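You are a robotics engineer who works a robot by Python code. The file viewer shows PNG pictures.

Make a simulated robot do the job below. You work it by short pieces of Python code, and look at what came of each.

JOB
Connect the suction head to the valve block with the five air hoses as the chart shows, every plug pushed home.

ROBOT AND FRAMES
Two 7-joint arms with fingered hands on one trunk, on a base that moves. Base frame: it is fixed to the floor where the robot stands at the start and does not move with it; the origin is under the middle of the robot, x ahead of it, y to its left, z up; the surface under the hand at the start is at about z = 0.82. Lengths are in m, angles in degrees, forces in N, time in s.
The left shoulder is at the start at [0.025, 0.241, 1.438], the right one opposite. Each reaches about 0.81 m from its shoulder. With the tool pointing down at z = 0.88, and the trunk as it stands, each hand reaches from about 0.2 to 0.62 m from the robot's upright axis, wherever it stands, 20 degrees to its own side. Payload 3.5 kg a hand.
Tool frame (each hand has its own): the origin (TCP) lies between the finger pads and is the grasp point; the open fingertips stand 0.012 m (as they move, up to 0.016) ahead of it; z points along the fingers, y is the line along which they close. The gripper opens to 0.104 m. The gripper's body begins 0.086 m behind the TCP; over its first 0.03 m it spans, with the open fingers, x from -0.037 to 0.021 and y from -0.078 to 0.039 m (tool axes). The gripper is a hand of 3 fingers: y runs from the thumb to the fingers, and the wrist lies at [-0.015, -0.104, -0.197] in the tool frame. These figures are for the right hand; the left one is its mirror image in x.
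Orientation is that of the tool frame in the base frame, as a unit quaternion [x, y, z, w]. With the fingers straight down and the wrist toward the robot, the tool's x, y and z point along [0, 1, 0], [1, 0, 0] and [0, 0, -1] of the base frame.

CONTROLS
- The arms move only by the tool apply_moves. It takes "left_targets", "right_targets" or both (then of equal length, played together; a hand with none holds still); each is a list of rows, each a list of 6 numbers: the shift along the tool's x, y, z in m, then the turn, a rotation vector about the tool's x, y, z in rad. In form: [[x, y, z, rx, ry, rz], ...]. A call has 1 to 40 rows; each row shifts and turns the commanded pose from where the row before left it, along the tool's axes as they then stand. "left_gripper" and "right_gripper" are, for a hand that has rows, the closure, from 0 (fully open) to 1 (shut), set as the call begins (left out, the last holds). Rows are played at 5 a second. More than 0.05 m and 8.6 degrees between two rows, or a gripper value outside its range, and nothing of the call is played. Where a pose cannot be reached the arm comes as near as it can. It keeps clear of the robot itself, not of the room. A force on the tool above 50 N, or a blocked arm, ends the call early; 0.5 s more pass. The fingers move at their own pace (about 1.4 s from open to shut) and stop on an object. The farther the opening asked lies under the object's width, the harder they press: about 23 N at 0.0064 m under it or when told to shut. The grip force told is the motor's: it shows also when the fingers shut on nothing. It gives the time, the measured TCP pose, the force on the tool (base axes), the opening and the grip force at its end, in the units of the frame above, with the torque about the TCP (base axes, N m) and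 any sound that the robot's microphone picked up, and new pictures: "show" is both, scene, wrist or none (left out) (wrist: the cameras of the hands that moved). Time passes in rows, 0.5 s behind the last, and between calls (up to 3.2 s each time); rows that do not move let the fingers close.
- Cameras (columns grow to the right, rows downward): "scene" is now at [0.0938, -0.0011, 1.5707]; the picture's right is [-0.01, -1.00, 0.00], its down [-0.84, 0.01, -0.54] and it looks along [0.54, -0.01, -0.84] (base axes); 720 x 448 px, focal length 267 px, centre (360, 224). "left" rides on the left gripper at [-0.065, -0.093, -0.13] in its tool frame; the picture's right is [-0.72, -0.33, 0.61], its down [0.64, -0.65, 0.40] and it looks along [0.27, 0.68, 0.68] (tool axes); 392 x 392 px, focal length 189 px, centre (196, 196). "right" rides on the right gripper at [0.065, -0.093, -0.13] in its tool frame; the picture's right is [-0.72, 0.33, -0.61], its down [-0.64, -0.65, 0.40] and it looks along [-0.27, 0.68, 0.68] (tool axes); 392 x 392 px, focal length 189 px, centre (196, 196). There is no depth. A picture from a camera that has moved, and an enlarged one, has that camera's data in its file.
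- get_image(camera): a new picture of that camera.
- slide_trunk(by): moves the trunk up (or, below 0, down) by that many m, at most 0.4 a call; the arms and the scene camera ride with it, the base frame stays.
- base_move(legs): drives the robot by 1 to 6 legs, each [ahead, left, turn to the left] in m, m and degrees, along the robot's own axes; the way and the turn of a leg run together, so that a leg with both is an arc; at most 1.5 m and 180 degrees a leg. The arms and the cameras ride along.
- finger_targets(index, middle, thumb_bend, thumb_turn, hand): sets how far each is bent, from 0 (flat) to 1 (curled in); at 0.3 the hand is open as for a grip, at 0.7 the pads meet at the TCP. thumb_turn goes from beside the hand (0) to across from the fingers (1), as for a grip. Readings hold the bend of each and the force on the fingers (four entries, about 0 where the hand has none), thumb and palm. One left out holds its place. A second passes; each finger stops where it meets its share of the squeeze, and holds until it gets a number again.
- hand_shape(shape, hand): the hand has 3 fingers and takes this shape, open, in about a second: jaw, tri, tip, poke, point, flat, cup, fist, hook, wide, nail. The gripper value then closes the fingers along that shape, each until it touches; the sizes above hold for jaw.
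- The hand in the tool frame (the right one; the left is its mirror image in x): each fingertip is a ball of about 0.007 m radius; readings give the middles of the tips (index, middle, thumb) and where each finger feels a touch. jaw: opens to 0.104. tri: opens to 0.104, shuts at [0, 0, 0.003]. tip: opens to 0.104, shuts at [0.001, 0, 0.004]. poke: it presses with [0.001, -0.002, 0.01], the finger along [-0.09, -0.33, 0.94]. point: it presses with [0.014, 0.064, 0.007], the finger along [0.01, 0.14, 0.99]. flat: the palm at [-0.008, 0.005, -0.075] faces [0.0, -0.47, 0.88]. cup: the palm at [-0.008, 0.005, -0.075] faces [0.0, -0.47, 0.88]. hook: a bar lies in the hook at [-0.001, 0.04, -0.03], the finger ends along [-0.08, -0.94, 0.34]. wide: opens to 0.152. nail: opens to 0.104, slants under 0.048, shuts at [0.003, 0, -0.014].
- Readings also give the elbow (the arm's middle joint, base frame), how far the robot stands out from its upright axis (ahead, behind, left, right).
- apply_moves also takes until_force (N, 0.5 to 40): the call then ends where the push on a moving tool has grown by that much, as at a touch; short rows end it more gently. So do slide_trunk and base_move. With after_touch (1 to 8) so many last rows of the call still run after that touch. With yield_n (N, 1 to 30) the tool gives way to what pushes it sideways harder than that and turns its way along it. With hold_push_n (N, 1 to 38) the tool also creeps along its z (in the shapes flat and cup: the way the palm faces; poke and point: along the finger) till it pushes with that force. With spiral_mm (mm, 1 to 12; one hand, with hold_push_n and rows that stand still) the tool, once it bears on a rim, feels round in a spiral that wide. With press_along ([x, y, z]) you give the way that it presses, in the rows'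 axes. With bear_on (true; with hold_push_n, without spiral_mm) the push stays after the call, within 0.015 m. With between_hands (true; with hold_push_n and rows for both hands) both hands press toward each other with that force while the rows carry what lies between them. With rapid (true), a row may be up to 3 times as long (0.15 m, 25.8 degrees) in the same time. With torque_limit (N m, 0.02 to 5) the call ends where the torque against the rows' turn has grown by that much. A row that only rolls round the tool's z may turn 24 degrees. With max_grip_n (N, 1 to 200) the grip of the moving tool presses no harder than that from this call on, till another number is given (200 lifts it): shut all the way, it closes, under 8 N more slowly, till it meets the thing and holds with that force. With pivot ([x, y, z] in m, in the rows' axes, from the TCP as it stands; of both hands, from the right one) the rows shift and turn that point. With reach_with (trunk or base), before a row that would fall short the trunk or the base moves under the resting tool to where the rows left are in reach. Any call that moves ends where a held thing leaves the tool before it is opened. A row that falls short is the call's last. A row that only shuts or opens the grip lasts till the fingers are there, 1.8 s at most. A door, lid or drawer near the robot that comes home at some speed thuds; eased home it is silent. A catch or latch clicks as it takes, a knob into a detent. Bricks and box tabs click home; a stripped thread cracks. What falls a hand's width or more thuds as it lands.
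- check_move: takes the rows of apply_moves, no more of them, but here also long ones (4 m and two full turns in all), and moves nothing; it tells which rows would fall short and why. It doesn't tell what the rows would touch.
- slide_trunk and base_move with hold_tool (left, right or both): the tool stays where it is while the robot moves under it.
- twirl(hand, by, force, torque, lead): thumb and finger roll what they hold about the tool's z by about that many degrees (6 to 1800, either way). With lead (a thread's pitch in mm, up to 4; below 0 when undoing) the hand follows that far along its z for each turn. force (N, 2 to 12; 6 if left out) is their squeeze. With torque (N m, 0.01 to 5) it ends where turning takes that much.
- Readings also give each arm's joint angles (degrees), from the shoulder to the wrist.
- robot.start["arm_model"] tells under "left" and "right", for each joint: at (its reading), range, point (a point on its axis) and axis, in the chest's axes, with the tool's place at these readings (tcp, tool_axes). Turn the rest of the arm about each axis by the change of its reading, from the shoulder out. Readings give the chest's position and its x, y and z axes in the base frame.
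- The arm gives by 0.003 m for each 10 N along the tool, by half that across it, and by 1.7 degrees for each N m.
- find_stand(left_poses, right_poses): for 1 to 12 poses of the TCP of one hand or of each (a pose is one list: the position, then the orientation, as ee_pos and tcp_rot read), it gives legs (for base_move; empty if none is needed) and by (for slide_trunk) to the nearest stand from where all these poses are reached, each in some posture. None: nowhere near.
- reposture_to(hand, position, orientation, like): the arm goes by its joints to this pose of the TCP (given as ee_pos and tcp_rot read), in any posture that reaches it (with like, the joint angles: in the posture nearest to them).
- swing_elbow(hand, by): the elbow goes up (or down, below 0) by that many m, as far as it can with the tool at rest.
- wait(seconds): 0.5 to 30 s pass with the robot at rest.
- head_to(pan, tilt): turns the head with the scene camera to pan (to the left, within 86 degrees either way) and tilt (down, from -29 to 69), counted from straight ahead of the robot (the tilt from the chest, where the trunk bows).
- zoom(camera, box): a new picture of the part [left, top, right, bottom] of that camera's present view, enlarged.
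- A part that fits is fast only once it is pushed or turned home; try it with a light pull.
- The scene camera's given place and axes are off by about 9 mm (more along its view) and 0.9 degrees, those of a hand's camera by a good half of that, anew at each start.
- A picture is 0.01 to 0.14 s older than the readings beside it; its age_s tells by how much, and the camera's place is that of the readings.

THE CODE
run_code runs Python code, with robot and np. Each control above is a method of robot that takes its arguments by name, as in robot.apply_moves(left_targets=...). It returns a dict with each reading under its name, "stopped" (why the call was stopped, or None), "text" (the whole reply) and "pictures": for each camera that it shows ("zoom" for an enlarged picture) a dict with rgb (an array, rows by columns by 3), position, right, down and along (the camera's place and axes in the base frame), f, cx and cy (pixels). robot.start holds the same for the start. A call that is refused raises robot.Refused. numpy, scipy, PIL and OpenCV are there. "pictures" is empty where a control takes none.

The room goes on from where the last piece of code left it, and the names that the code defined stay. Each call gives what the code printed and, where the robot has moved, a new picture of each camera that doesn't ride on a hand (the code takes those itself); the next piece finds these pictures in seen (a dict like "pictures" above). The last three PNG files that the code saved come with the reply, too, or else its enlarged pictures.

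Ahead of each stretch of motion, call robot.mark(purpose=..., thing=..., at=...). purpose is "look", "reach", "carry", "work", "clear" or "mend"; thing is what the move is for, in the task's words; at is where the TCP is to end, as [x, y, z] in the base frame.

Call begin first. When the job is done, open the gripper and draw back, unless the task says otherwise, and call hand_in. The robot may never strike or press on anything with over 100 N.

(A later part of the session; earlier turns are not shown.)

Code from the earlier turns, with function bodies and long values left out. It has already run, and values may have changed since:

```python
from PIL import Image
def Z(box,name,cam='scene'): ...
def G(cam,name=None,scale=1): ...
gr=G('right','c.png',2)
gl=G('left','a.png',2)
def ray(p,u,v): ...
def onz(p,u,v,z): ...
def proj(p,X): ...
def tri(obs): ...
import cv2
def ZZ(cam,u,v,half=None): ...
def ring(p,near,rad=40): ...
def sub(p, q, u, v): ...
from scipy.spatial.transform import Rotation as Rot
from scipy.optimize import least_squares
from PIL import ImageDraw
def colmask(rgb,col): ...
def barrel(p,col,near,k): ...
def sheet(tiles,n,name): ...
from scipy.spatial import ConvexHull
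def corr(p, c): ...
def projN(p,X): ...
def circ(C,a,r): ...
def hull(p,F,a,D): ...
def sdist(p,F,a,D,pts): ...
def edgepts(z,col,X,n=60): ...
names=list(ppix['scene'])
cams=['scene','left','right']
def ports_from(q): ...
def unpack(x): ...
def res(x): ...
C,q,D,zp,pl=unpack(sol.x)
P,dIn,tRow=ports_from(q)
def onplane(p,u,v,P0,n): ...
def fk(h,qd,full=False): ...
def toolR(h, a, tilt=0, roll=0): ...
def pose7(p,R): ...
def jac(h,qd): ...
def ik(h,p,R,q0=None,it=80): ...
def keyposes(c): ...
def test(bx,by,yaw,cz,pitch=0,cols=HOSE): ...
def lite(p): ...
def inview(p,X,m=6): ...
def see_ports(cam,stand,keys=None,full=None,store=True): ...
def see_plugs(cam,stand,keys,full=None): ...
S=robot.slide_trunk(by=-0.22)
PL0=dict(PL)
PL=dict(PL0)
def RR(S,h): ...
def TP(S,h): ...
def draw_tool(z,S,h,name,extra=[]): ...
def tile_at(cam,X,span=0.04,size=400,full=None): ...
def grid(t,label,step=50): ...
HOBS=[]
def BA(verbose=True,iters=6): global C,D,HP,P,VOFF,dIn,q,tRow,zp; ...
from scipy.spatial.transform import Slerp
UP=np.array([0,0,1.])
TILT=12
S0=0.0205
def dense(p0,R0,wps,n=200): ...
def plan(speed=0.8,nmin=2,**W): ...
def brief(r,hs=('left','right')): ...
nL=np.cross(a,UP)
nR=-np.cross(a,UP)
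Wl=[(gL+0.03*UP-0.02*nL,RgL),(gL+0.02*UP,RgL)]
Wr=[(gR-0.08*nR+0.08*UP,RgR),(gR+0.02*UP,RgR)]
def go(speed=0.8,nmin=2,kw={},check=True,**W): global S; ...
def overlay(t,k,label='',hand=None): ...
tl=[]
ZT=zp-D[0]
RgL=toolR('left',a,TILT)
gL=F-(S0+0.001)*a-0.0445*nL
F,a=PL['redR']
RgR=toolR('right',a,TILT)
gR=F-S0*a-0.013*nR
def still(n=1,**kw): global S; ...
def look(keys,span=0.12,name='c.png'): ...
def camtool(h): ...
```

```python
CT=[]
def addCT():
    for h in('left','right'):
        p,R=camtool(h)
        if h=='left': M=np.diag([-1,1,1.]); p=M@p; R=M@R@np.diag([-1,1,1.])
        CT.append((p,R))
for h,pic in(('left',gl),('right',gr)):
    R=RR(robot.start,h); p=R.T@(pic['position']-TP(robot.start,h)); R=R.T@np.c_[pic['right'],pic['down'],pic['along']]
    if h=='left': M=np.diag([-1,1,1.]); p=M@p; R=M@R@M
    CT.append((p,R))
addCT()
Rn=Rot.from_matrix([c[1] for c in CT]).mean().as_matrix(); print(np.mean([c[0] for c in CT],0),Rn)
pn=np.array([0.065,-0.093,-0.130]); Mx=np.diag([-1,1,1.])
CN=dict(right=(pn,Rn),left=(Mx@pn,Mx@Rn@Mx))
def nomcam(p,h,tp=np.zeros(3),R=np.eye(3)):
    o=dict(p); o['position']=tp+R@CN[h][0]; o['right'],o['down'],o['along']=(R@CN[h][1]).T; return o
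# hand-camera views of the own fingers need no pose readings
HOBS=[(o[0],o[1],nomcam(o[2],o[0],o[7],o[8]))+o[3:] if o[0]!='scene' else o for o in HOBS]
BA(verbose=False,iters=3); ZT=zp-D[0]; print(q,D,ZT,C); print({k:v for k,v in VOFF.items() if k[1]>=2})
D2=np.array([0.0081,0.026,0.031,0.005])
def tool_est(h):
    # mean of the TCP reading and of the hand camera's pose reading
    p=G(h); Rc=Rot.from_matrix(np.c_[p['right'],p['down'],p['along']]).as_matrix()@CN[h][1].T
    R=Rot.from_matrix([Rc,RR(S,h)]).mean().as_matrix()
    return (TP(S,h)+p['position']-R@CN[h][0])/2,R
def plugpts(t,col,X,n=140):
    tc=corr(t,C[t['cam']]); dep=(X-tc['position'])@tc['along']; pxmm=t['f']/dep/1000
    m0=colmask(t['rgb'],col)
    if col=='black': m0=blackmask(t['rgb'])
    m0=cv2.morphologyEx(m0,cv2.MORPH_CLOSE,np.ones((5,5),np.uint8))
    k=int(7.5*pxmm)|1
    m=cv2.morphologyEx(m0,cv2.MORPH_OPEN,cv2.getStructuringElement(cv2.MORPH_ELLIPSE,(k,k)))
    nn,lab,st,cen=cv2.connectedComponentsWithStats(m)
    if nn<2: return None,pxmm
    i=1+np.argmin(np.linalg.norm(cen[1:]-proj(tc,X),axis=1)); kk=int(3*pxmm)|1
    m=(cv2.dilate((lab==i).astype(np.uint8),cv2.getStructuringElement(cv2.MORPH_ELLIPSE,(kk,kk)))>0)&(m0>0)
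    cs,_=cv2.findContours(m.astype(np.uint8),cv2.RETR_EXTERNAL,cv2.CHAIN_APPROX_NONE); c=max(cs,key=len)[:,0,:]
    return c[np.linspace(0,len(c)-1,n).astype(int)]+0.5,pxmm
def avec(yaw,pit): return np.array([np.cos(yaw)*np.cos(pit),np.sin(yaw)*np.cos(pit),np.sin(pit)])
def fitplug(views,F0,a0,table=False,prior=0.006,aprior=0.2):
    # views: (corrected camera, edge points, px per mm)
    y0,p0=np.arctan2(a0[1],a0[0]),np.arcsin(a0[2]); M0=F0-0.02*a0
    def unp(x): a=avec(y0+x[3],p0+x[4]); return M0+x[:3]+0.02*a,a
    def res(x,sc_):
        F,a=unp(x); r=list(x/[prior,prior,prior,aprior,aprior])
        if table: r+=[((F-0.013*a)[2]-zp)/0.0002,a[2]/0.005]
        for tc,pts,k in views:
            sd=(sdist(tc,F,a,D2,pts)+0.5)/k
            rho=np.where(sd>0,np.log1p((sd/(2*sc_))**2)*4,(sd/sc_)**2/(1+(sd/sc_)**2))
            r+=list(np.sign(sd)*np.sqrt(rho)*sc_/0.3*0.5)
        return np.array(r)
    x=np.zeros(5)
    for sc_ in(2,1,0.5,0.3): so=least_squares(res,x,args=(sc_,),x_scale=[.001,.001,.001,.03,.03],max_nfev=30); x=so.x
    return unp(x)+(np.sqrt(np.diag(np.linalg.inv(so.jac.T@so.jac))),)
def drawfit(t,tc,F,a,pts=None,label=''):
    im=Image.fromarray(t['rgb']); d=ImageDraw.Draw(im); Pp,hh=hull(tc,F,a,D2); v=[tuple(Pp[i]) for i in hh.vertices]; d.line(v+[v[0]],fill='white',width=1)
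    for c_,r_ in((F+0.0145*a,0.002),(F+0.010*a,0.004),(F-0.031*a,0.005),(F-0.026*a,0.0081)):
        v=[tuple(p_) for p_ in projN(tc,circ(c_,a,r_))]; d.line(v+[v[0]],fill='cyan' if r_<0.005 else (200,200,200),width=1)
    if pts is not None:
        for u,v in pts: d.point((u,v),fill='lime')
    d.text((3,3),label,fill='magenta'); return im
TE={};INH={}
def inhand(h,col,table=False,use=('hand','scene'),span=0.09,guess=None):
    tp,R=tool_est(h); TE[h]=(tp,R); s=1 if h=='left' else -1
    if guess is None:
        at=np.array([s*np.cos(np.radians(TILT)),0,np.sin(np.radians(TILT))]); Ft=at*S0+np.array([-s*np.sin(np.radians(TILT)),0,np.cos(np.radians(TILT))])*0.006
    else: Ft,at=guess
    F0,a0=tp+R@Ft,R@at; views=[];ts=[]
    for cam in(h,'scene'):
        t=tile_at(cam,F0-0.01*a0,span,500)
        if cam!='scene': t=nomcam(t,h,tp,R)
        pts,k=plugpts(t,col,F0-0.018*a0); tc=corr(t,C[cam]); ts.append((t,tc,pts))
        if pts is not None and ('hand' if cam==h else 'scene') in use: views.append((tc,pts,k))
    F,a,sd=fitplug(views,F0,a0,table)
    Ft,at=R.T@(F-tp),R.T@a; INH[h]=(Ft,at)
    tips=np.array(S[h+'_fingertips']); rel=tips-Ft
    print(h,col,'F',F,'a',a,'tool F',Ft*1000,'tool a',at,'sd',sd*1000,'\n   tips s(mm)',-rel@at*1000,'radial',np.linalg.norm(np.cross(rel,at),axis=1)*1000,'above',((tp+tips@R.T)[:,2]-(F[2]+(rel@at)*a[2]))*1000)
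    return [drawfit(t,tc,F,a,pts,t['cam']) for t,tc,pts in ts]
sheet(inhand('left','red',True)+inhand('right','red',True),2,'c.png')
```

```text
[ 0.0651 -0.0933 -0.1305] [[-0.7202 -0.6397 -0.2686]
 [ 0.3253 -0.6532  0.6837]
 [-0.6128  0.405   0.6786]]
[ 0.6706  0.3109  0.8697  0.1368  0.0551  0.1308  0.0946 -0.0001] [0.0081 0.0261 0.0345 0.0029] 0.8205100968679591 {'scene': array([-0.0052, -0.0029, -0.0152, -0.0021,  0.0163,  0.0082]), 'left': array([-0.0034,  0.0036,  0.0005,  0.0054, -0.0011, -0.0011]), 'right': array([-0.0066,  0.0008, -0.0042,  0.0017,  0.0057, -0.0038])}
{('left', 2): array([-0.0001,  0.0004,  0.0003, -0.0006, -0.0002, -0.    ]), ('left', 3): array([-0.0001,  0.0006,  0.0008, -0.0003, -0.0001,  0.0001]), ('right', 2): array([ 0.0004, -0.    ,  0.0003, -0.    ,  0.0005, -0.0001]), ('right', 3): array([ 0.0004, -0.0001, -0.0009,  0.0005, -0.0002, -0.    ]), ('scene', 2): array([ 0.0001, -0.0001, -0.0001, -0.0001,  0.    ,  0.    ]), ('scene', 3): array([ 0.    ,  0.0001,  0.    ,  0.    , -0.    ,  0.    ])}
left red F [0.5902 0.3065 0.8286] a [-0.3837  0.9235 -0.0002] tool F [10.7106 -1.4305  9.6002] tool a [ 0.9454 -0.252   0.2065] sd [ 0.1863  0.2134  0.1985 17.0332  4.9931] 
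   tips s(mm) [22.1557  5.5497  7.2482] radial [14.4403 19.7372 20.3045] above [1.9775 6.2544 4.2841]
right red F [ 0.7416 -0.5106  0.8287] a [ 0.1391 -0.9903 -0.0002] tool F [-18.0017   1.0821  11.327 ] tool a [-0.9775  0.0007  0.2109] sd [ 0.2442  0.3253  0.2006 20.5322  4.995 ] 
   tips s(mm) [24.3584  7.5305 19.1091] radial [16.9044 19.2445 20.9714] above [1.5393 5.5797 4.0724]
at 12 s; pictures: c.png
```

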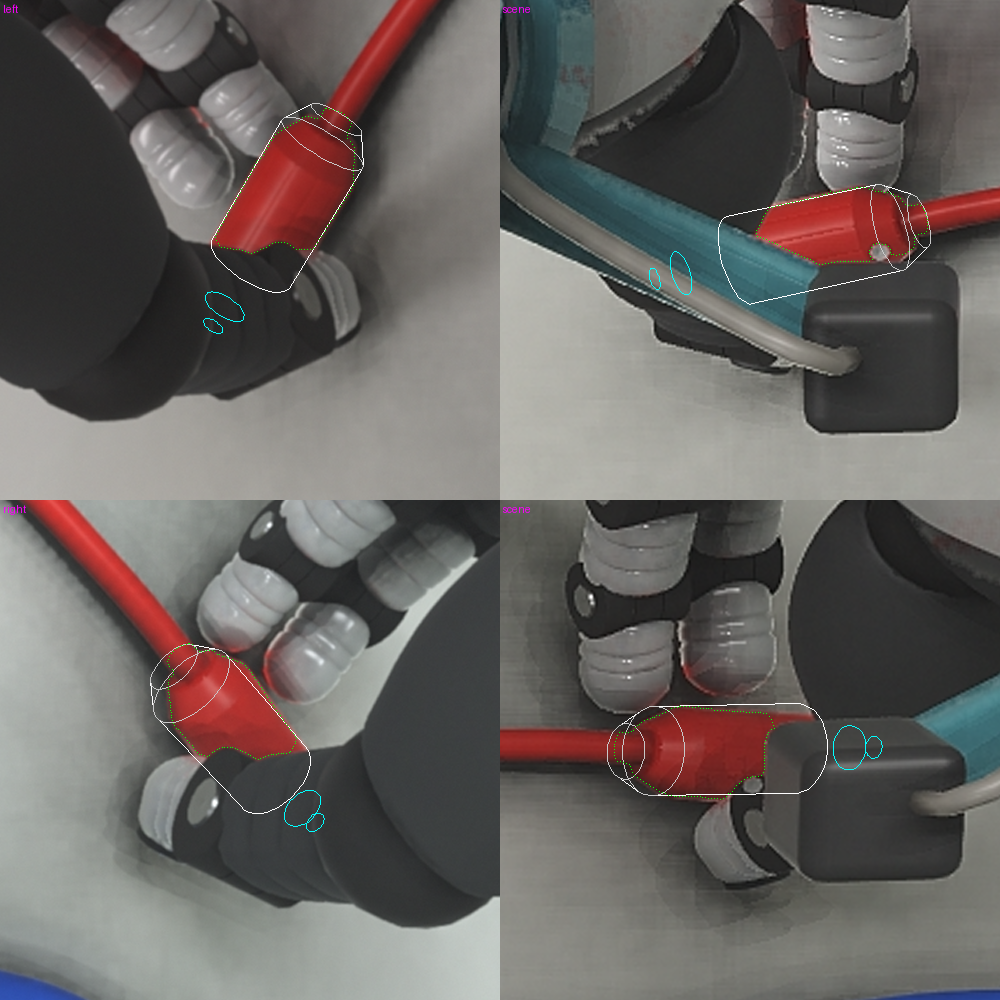

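```python
def sdist2(p,F,a,Dd,pts):
    s1=sdist(p,F,a,Dd,pts)
    Ph=projN(p,np.vstack([circ(F-a*(Dd[2]-0.002),a,0.0036),circ(F-a*(Dd[2]+0.012),a,0.0045)])); hh=ConvexHull(Ph)
    s2=(pts@hh.equations[:,:2].T+hh.equations[:,2]).max(1)
    return np.where(s1>0,np.minimum(s1,np.maximum(s2,0)-0.5),s1)
tl=[];vs=[]
for k in ['blueL','greenL','yellowR','greenR']:
    F,a=PL[k]; t=tile_at('scene',F-0.01*a,0.06,500); pts,kk=plugpts(t,k[:-1],F-0.016*a); vs.append((t,corr(t,C['scene']),pts,kk,F,a))
def rs(x):
    r=[]
    for i,(t,tc,pts,kk,F,a) in enumerate(vs): r+=list((sdist2(tc,F+np.r_[x[4+2*i:6+2*i],0],a,x[:4],pts)+0.5)/kk)
    return np.array(r)
so=least_squares(rs,np.r_[D2,np.zeros(8)],loss='soft_l1',f_scale=0.2,x_scale=0.001); print(so.x); D2=so.x[:4].copy()
sheet([drawfit(t,tc,F+np.r_[so.x[4+2*i:6+2*i],0],a,pts) for i,(t,tc,pts,kk,F,a) in enumerate(vs)],2,'b.png')
def fitplug(views,F0,a0,table=False,prior=0.006,aprior=0.2):
    y0,p0=np.arctan2(a0[1],a0[0]),np.arcsin(a0[2]); M0=F0-0.02*a0
    def unp(x): a=avec(y0+x[3],p0+x[4]); return M0+x[:3]+0.02*a,a
    def res(x,sc_):
        F,a=unp(x); r=list(x/[prior,prior,prior,aprior,aprior])
        if table: r+=[((F-0.013*a)[2]-zp)/0.0002,a[2]/0.005]
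        for tc,pts,k in views:
            sd=(sdist2(tc,F,a,D2,pts)+0.5)/k
            rho=np.where(sd>0,np.log1p((sd/(2*sc_))**2)*4,(sd/sc_)**2/(1+(sd/sc_)**2))
            r+=list(np.sign(sd)*np.sqrt(rho)*sc_/0.3*0.5)
        return np.array(r)
    best=None
    for ds in(-0.004,0,0.004):
        x=np.r_[ds*a0,0,0]
        for sc_ in(1.5,0.7,0.4): so=least_squares(res,x,args=(sc_,),x_scale=[.001,.001,.001,.03,.03],max_nfev=20); x=so.x
        if best is None or so.cost<best.cost: best=so
    return unp(best.x)+(np.sqrt(np.diag(np.linalg.inv(best.jac.T@best.jac))),)
sheet(inhand('left','red',True)+inhand('right','red',True),2,'c.png')
```

```text
[ 0.008   0.026   0.0316  0.005   0.0002 -0.0001  0.0002 -0.0001 -0.0006  0.0002 -0.0008  0.    ]
left red F [0.589  0.3094 0.8286] a [-0.39    0.9208  0.0004] tool F [13.6902 -2.2333 10.2713] tool a [ 0.9439 -0.2586  0.2055] sd [ 0.159   0.2001  0.197  13.405   4.9849] 
   tips s(mm) [25.4097  8.8317 10.2676] radial [14.2806 19.6953 20.3721] above [2.013  6.2797 4.3103]
right red F [ 0.7415 -0.5134  0.8288] a [ 0.0856 -0.9963 -0.0008] tool F [-20.7303   0.5407  11.853 ] tool a [-0.976  -0.0531  0.211 ] sd [ 0.0607  0.2589  0.0607 18.6108  4.9271] 
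   tips s(mm) [28.0328 11.3168 20.7794] radial [15.9593 19.1881 21.5521] above [1.4631 5.5127 4.0007]
at 12 s; pictures: b.png, c.png
```

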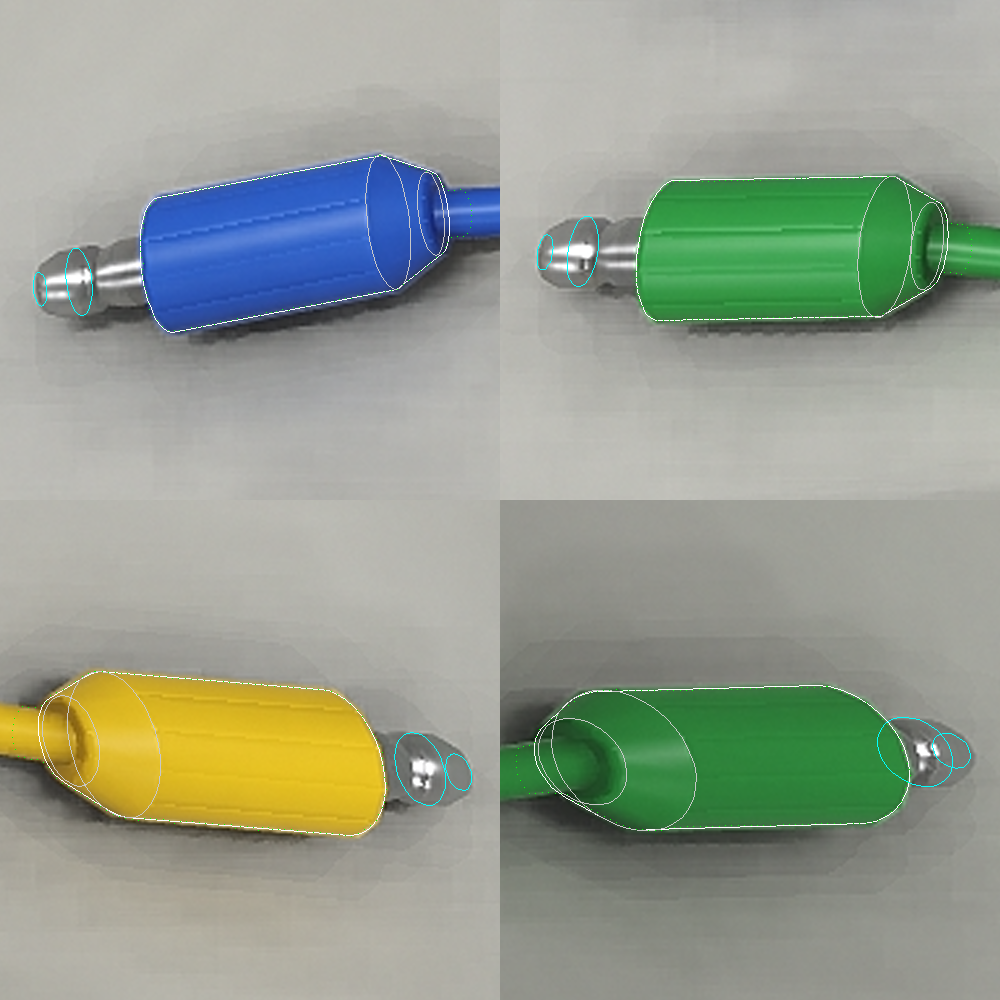

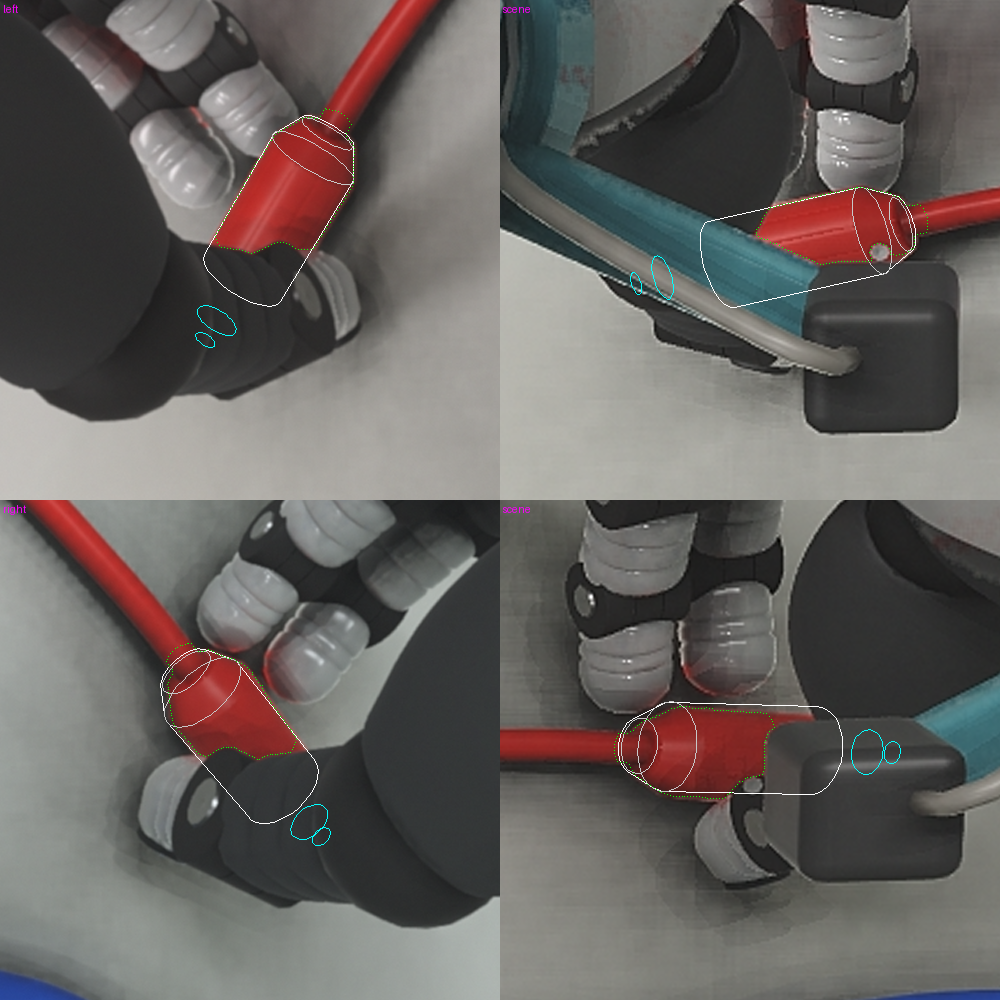

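```python
def nudge(n=1,kw={},**V):
    global S
    rows={}
    for h,v in V.items():
        R=RR(S,h); v=np.array(v,float); rv=v[3:] if len(v)>3 else np.zeros(3)
        rows[h+'_targets']=[list(map(float,np.r_[R.T@v[:3],R.T@rv]/n))]*n
    S=robot.apply_moves(**rows,**kw); brief(S,list(V)); return S
nudge(left=-0.002*UP,right=-0.002*UP+0.003*PL['redR'][1])
still(1,left_gripper=1.0,right_gripper=1.0)
print(S['left_fingertips'],S['right_fingertips'])
sheet(inhand('left','red')+inhand('right','red'),2,'c.png')
```

```text
t 12.5 stopped: None
  left pos [0.5946, 0.2937, 0.8335] F [1.1, -0.5, 2.2] w 0.0216 grip 0.1 ff [1.6, 0.0, 0.0, 0.0, 0.1, 0.1] q [14.3, 30.2, -10.8, 110.2, 10.9, -77.1, 14.8]
  right pos [0.7385, -0.4938, 0.8344] F [-1.2, -0.6, 0.7] w 0.0214 grip 0.0 ff [0.9, 0.1, 0.0, 0.0, 0.1, 0.0] q [21.7, 51.3, -16.9, 91.1, 33.4, -58.4, 12.7]
  NOTE ["left joints allow a turn about the tool's z of: [200.0, -190.0]", "right joints allow a turn about the tool's z of: [140.0, -90.0]"]
t 13.4 stopped: None
  left pos [0.5945, 0.2935, 0.8334] F [1.5, 0.3, 2.5] w 0.0153 grip 19.5 ff [2.8, 0.3, 0.1, 0.0, 0.9, 0.0] q [14.3, 30.2, -10.8, 110.3, 10.9, -77.1, 14.8]
  right pos [0.7385, -0.4937, 0.8342] F [-0.9, 0.2, 0.1] w 0.0124 grip 23.3 ff [5.3, 1.7, 0.1, 0.1, 6.4, 0.0] q [21.7, 51.3, -16.9, 91.1, 33.4, -58.4, 12.7]
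  NOTE ["left joints allow a turn about the tool's z of: [200.0, -190.0]", "right joints allow a turn about the tool's z of: [140.0, -90.0]"]
[[-0.0057, 0.0157, 0.0042], [0.0113, 0.0121, 0.0043], [-0.0005, -0.0162, 0.0027]] [[0.0067, 0.0133, 0.0039], [-0.0106, 0.0125, 0.0043], [-0.0003, -0.0136, 0.0021]]
left red F [0.5892 0.309  0.8289] a [-0.3256  0.9454 -0.0159] tool F [14.0339 -2.9519  8.1212] tool a [ 0.956  -0.1907  0.223 ] sd [ 0.5223  0.5226  0.7544 49.3761 54.4345] 
   tips s(mm) [23.2966  6.3362 12.5768] radial [14.4902 14.4391 16.0611] above [-0.6227  3.1411  1.9299]
right red F [ 0.7364 -0.5109  0.836 ] a [ 0.1466 -0.9862  0.0776] tool F [-16.6735  -4.1459   1.7525] tool a [-0.9909  0.0104  0.1341] sd [ 0.9676  0.6426  1.0852 78.1045 96.29  ] 
   tips s(mm) [22.6906  5.5026 16.2767] radial [18.4506 17.0348  9.626 ] above [-5.2454 -3.3269 -2.5345]
at 13 s; pictures: scene, c.png
```

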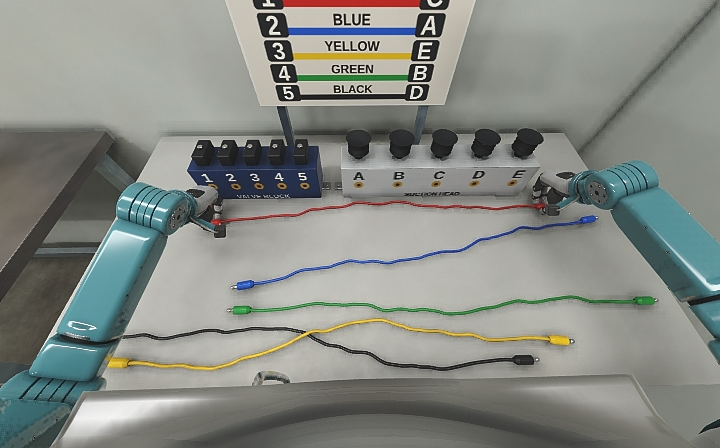

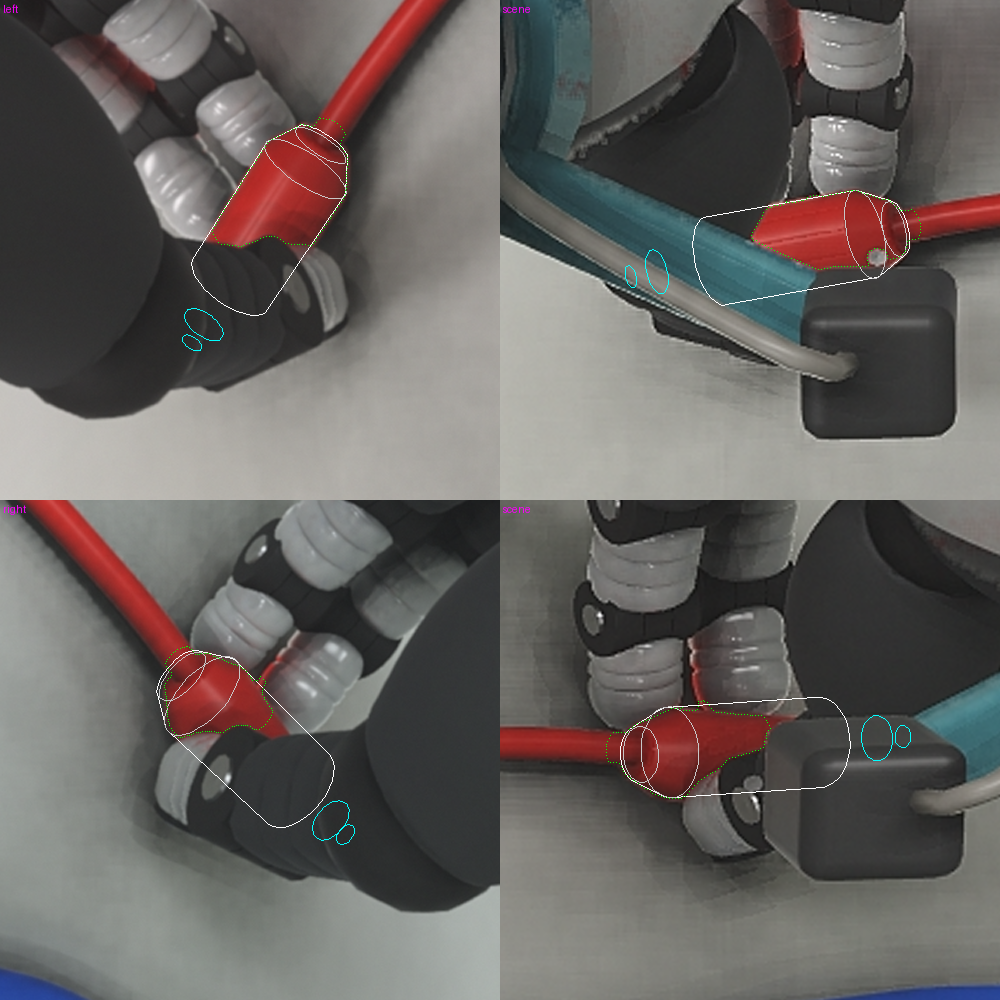

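```python
NIP=0.0145
def insR(h,at,roll=0):
    # hand orientation that points the plug axis (tool frame: at) along dIn
    R0=toolR(h,dIn,TILT,roll); v=R0@at; ax=np.cross(v,dIn); n=np.linalg.norm(ax)
    return Rot.from_rotvec(ax/n*np.arctan2(n,v@dIn)).as_matrix()@R0 if n>1e-9 else R0
def inspose(h,port,gap,inh=None,roll=0):
    Ft,at=inh or INH[h]; R=insR(h,at,roll); return P[port]-(gap+NIP)*dIn-R@Ft,R
def slerp(R0,R1,u): return Slerp([0,1],Rot.from_matrix([R0,R1]))(u).as_matrix()
def unit(v): v=np.array(v,float); return v/np.linalg.norm(v)
gl_=(np.array([0.016,-0.002,0.009]),unit([0.965,-0.13,0.21])); gr_=(np.array([-0.0195,0,0.010]),unit([-0.978,0,0.208]))
pL,RL=inspose('left','1',0.018,gl_); pR,RRr=inspose('right','C',0.018,gr_)
l0,Rl0=TP(S,'left'),RR(S,'left'); r0,Rr0=TP(S,'right'),RR(S,'right')
Wl=[(l0+0.025*UP-0.005*dIn,Rl0),(l0+0.048*UP-0.01*dIn,slerp(Rl0,RL,0.6)),(pL,RL)]
Wr=[(r0+0.025*UP-0.015*dIn,Rr0),(r0+0.055*UP-0.085*dIn-0.07*tRow,slerp(Rr0,RRr,0.35)),(pR+0.012*UP-0.055*dIn+0.05*tRow,slerp(Rr0,RRr,0.85)),(pR,RRr)]
robot.mark(purpose='carry',thing='red hose',at=list(map(float,pL)))
go(left=Wl,right=Wr,speed=0.7)
print(S['left_fingertips'],S['right_fingertips'])
G('left','a.png',2);G('right','b.png',2)
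sheet(inhand('left','red',guess=gl_)+inhand('right','red',guess=gr_),2,'c.png')
```

```text
t 17.9 stopped: None
  left pos [0.621, 0.3049, 0.876] F [0.2, 1.2, -0.9] w 0.0117 grip 22.9 ff [12.3, 7.4, 0.0, 0.1, 20.1, 0.1] q [45.2, 42.4, -22.8, 68.7, 85.5, -90.2, -97.9]
  right pos [0.6895, -0.233, 0.8764] F [-0.1, 0.2, 0.4] w 0.0105 grip 16.3 ff [9.5, 3.7, 0.0, 0.1, 13.2, 0.0] q [44.9, 39.1, -37.5, 89.6, 79.8, -73.9, -66.9]
  NOTE ["left joints allow a turn about the tool's z of: [100.0, -320.0]", "right joints allow a turn about the tool's z of: [170.0, -140.0]"]
  err left [0.1055 0.5522 0.896 ] deg [-0.2823 -0.1281 -0.0217]
  err right [-1.5797 -1.3552  0.9634] deg [0.1407 0.5036 0.3717]
[[-0.0055, 0.0149, 0.0031], [0.011, 0.0106, 0.0034], [-0.0002, -0.0125, 0.0033]] [[0.0058, 0.012, 0.0046], [-0.0105, 0.0114, 0.0034], [0.0001, -0.0116, 0.0027]]
left red F [0.6369 0.3065 0.8704] a [ 0.9888  0.1427 -0.0436] tool F [13.9118 -1.8739  8.7153] tool a [ 0.957  -0.1384  0.255 ] sd [ 0.1437  0.1001  0.1212 19.738  24.3375] 
   tips s(mm) [22.3301  5.8681 13.4151] radial [13.8232 12.5656 12.705 ] above [0.3979 4.3566 1.6259]
right red F [ 0.713  -0.2322  0.8667] a [ 0.9914  0.0061 -0.1305] tool F [-20.2476  -3.0243  13.9008] tool a [-0.9361 -0.136   0.3245] sd [ 0.1864  0.1523  0.299  16.9725 28.1761] 
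   tips s(mm) [29.4431 14.4932 21.5155] radial [11.1274 14.2579 12.252 ] above [0.096  6.4928 4.0475]
at 18 s; pictures: scene, a.png, b.png, c.png
```

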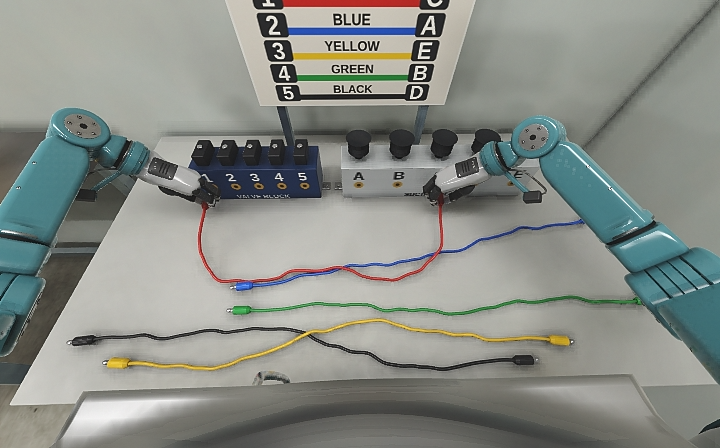

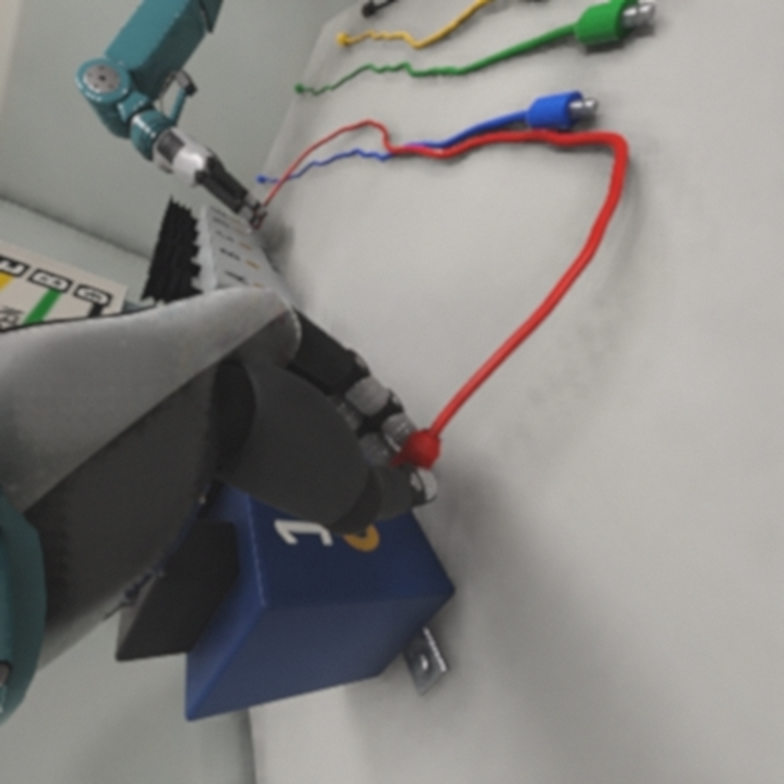

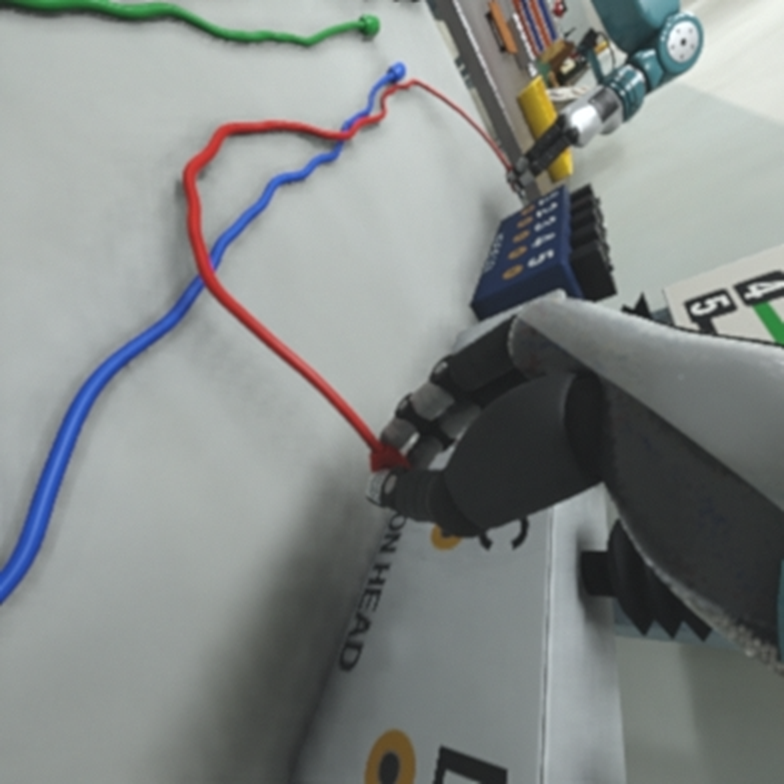

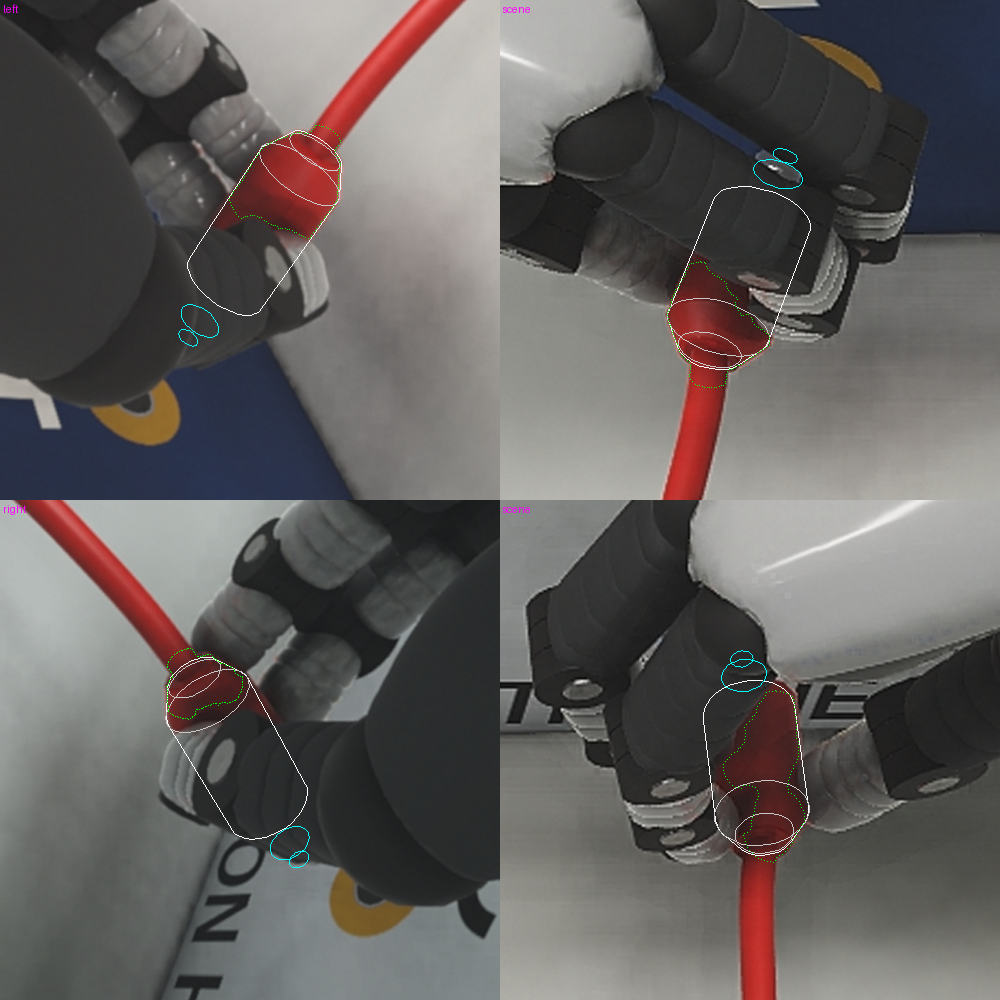

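```python
def colmask(rgb,col):
    b=cv2.GaussianBlur(rgb,(0,0),1.0); hsv=cv2.cvtColor(b,cv2.COLOR_RGB2HSV); H,S_,V=[hsv[...,i].astype(int) for i in range(3)]
    if col=='red': m=((H<8)|(H>170))&(S_>np.where(V>90,125,95))&(V>35)
    elif col=='blue': m=(H>100)&(H<122)&(S_>np.where(V>110,130,100))&(V>40)
    elif col=='green': m=(H>50)&(H<85)&(S_>np.where(V>90,100,85))&(V>30)
    elif col=='yellow': m=(H>17)&(H<33)&(S_>np.where(V>120,130,110))&(V>50)
    else: m=(V<85)&(S_<90)
    return m.astype(np.uint8)
OTH=dict(left='right',right='left')
def bright(t,g=0.6):
    t=dict(t); t['rgb']=(255*(t['rgb']/255.)**g).astype(np.uint8); return t
def three(h,span=0.09,size=500,X=None):
    tp,R=TE[h]; Ft,at=INH[h]; X=tp+R@(Ft-0.008*at) if X is None else X; out=[]
    for cam in(h,'scene',OTH[h]):
        full=G(cam)
        if inview(corr(full,C[cam]),X) is None: continue
        t=tile_at(cam,X,span,size,full)
        if cam!='scene': t=nomcam(t,cam,*TE[cam])
        out.append(t)
    return out
tl=[]
for h in('left','right'):
    tp,R=TE[h]; Ft,at=INH[h]
    for t in three(h): tl.append(Image.fromarray(bright(t)['rgb']))
sheet(tl,3,'c.png')
```

```text
at 18 s; pictures: c.png
```

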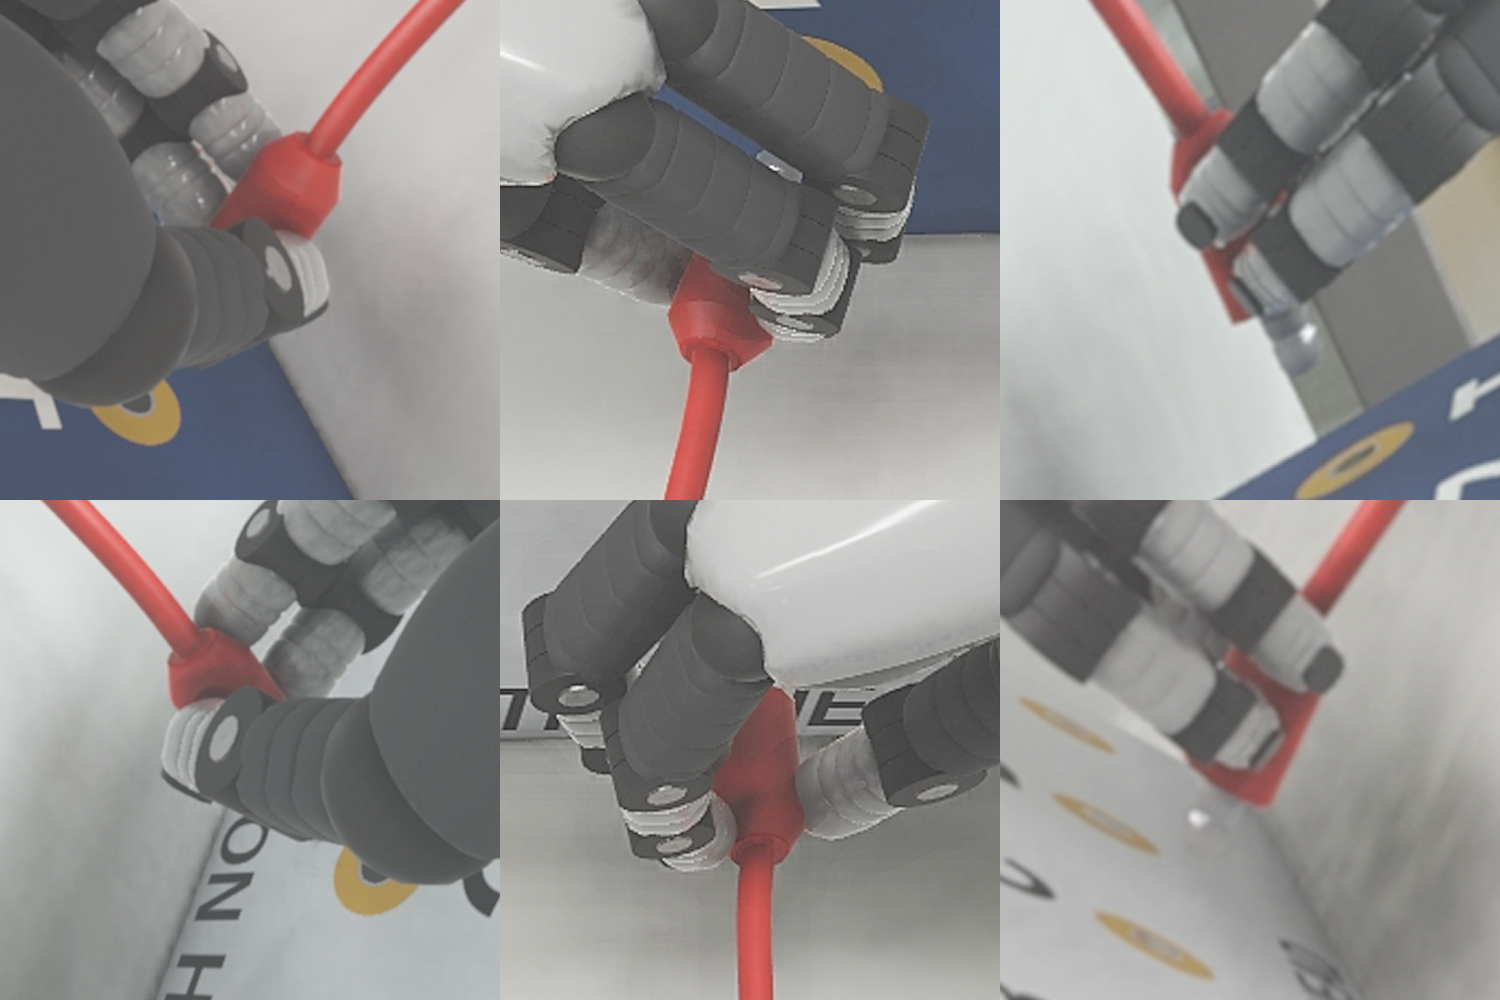

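```python
RRING=0.011
def ringmask(rgb):
    hsv=cv2.cvtColor(cv2.GaussianBlur(rgb,(0,0),0.8),cv2.COLOR_RGB2HSV)
    return ((hsv[...,0]>=12)&(hsv[...,0]<=27)&(hsv[...,1]>85)&(hsv[...,2]>45)).astype(np.uint8)
def ringsd(tc,X,pts,r=RRING):
    Pp=projN(tc,circ(X,dIn,r)); hh=ConvexHull(Pp); return (pts@hh.equations[:,:2].T+hh.equations[:,2]).max(1)
def register(cam,keys,verbose=True):
    # small correction of this camera's present pose from the port rings it sees
    full=G(cam); fn=nomcam(full,cam,*TE[cam]) if cam!='scene' else full; fc=corr(fn,C[cam]); data=[]
    for k in keys:
        if inview(fc,P[k],4) is None: continue
        t=tile_at(cam,P[k],0.05,250,full); t=nomcam(t,cam,*TE[cam]) if cam!='scene' else t; tc=corr(t,C[cam])
        kk=t['f']/((P[k]-tc['position'])@tc['along'])/1000
        cs,_=cv2.findContours(ringmask(t['rgb']),cv2.RETR_EXTERNAL,cv2.CHAIN_APPROX_NONE)
        cs=[c[:,0,:]+0.5 for c in cs if cv2.contourArea(c)>150]
        cs=[c for c in cs if np.percentile(ringsd(tc,P[k],c),90)<3.5*kk]
        if not cs: continue
        c=np.vstack(cs); n=int(np.clip(len(c)/6,10,50)); data.append((k,t,c[np.linspace(0,len(c)-1,n).astype(int)],kk))
    def res(x,sc_):
        r=list(x[:6]/[.0007,.0007,.0007,.0015,.0015,.0015])+[x[6]/0.2]
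        for k,t,pts,kk in data:
            sd=(ringsd(corr(t,C[cam]+x[:6]),P[k],pts)+0.5)/kk-x[6]
            rho=np.where(sd>0,np.log1p((sd/(2*sc_))**2)*4,(sd/sc_)**2/(1+(sd/sc_)**2)); r+=list(np.sign(sd)*np.sqrt(rho)*sc_/0.3*0.5)
        return np.array(r)
    x=np.zeros(7)
    for sc_ in(1.5,0.7,0.35): x=least_squares(res,x,args=(sc_,),x_scale=[.001]*6+[0.2],max_nfev=15).x
    if verbose: print('reg',cam,[d[0] for d in data],x[:6]*1000,round(x[6],2))
    return C[cam]+x[:6]
def blackmask(rgb):
    hsv=cv2.cvtColor(cv2.GaussianBlur(rgb,(0,0),1.0),cv2.COLOR_RGB2HSV); return ((hsv[...,2]<70)&(hsv[...,1]<110)).astype(np.uint8)
def plugpts2(t,tc,col,F,a,n=130):
    kk=t['f']/((F-tc['position'])@tc['along'])/1000
    m=colmask(t['rgb'],col); m=cv2.morphologyEx(m,cv2.MORPH_OPEN,np.ones((5,5),np.uint8)); m=cv2.morphologyEx(m,cv2.MORPH_CLOSE,np.ones((5,5),np.uint8))
    cs,_=cv2.findContours(m,cv2.RETR_EXTERNAL,cv2.CHAIN_APPROX_NONE); cs=[c[:,0,:]+0.5 for c in cs if cv2.contourArea(c)>10*kk*kk]
    if not cs: return None,kk
    c=np.vstack(cs); c=c[sdist(tc,F,a,D2,c)<4*kk]
    if len(c)<20: return None,kk
    return c[np.linspace(0,len(c)-1,min(n,len(c)//3)).astype(int)],kk
def fitplug2(views,F0,a0,extra=[],prior=0.005,aprior=0.15):
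    y0,p0=np.arctan2(a0[1],a0[0]),np.arcsin(a0[2]); M0=F0-0.02*a0; nv=len(views)
    def unp(x): a=avec(y0+x[3],p0+x[4]); return M0+x[:3]+0.02*a,a
    def res(x,sc_):
        F,a=unp(x); r=list(x[:5]/[prior,prior,prior,aprior,aprior])+list(x[5:]/0.35)
        for i,(tc,pts,k) in enumerate(views):
            if pts is None: continue
            sd=(sdist2(tc,F,a,D2,pts+x[5+2*i:7+2*i]*k)+0.5)/k
            rho=np.where(sd>0,np.log1p((sd/(2*sc_))**2)*4,(sd/sc_)**2/(1+(sd/sc_)**2))
            r+=list(np.sign(sd)*np.sqrt(rho)*sc_/0.3*0.5)
        for i,s_,uv in extra:
            tc,_,k=views[i]; r+=list((proj(tc,F+s_*a)-np.array(uv)-x[5+2*i:7+2*i]*k)/k/0.3)
        return np.array(r)
    best=None
    for ds in(-0.003,0,0.003):
        x=np.r_[ds*a0,0,0,np.zeros(2*nv)]
        for sc_ in(1.5,0.7,0.35): so=least_squares(res,x,args=(sc_,),x_scale=[.001,.001,.001,.03,.03]+[0.5]*(2*nv),max_nfev=15); x=so.x
        if best is None or so.cost<best.cost: best=so
    return unp(best.x)+(best.x[5:].reshape(-1,2),np.sqrt(np.diag(np.linalg.inv(best.jac.T@best.jac)))[:5])
REG={};PLUG={};VIEWS={}
def survey(keys=None,verbose=True):
    for h in('left','right'): TE[h]=tool_est(h)
    for cam in cams: REG[cam]=register(cam,keys or list(P),verbose)
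def measure(h,col,port,extra=[],guess=None):
    tp,R=TE[h]
    if guess is not None: INH[h]=guess
    Ft,at=INH[h]; F,a=tp+R@Ft,R@at; ts=three(h,X=F-0.006*a); tcs=[corr(t,REG[t['cam']]) for t in ts]
    for it in range(2):
        views=[(tc,)+plugpts2(t,tc,col,F,a) for t,tc in zip(ts,tcs)]
        F,a,off,sd=fitplug2(views,F,a,extra)
    PLUG[h]=(F,a); INH[h]=(R.T@(F-tp),R.T@a); VIEWS[h]=(ts,tcs)
    e=F+NIP*a-P[port]; rel=tp+np.array(S[h+'_fingertips'])@R.T-F
    print(h,'nipple to port mm: along %.1f right %.1f up %.1f'%(e@dIn*1000,e@tRow*1000,e[2]*1000),'| axis deg right %.1f up %.1f'%(np.degrees(a@tRow),np.degrees(a[2])),'| tips s',-rel@a*1000,'rad',np.linalg.norm(np.cross(rel,a),axis=1)*1000,'off',off.ravel().round(1),'sd',(sd*1000).round(1))
    ims=[]
    for t,tc,v,o in zip(ts,tcs,views,off):
        t2=dict(tc); t2['cx']=tc['cx']-o[0]*v[2]; t2['cy']=tc['cy']-o[1]*v[2]
        im=drawfit(bright(t,0.7),t2,F,a,v[1],t['cam']); d=ImageDraw.Draw(im)
        for r_ in(RRING,0.004):
            vv=[tuple(p_) for p_ in projN(tc,circ(P[port],dIn,r_))]; d.line(vv+[vv[0]],fill='magenta',width=1)
        ims.append(im)
    while len(ims)<3: ims.append(Image.new('RGB',ims[0].size))
    return ims
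import time; t0=time.time()
survey()
sheet(measure('left','red','1')+measure('right','red','C',guess=gr_),3,'c.png'); print(time.time()-t0)
```

```text
reg scene ['1', '2', '3', '4', '5', 'A', 'B', 'D', 'E'] [ 0.0103 -0.0192 -0.0117  0.1256  0.1146 -0.1296] 0.14
reg left ['1', 'A', 'B', 'C', 'D', 'E'] [ 0.2283  0.9074 -0.1827 -0.1059 -0.2431 -0.1308] -0.2
reg right ['1', '2', '3', '4', '5', 'C', 'D'] [-0.1689 -0.0264  0.2499 -1.462  -1.0509 -0.2192] 0.05
left nipple to port mm: along -18.6 right -1.2 up 0.2 | axis deg right -1.1 up -1.2 | tips s [23.4027  6.8298 14.1305] rad [14.2543 13.2402 12.2742] off [ 0.3 -0.   0.1 -0.3  0.  -0.1] sd [ 0.3  0.3  0.2 16.6 12. ]
right nipple to port mm: along -17.8 right 4.3 up -0.4 | axis deg right 6.1 up -0.5 | tips s [28.6175 12.9582 20.8061] rad [11.0702 13.3896 12.4831] off [-0.2 -0.2  0.  -0.1 -0.1  0.1] sd [ 0.3  0.3  0.3 12.5 14.4]
39.5193305015564
at 18 s; pictures: c.png
```

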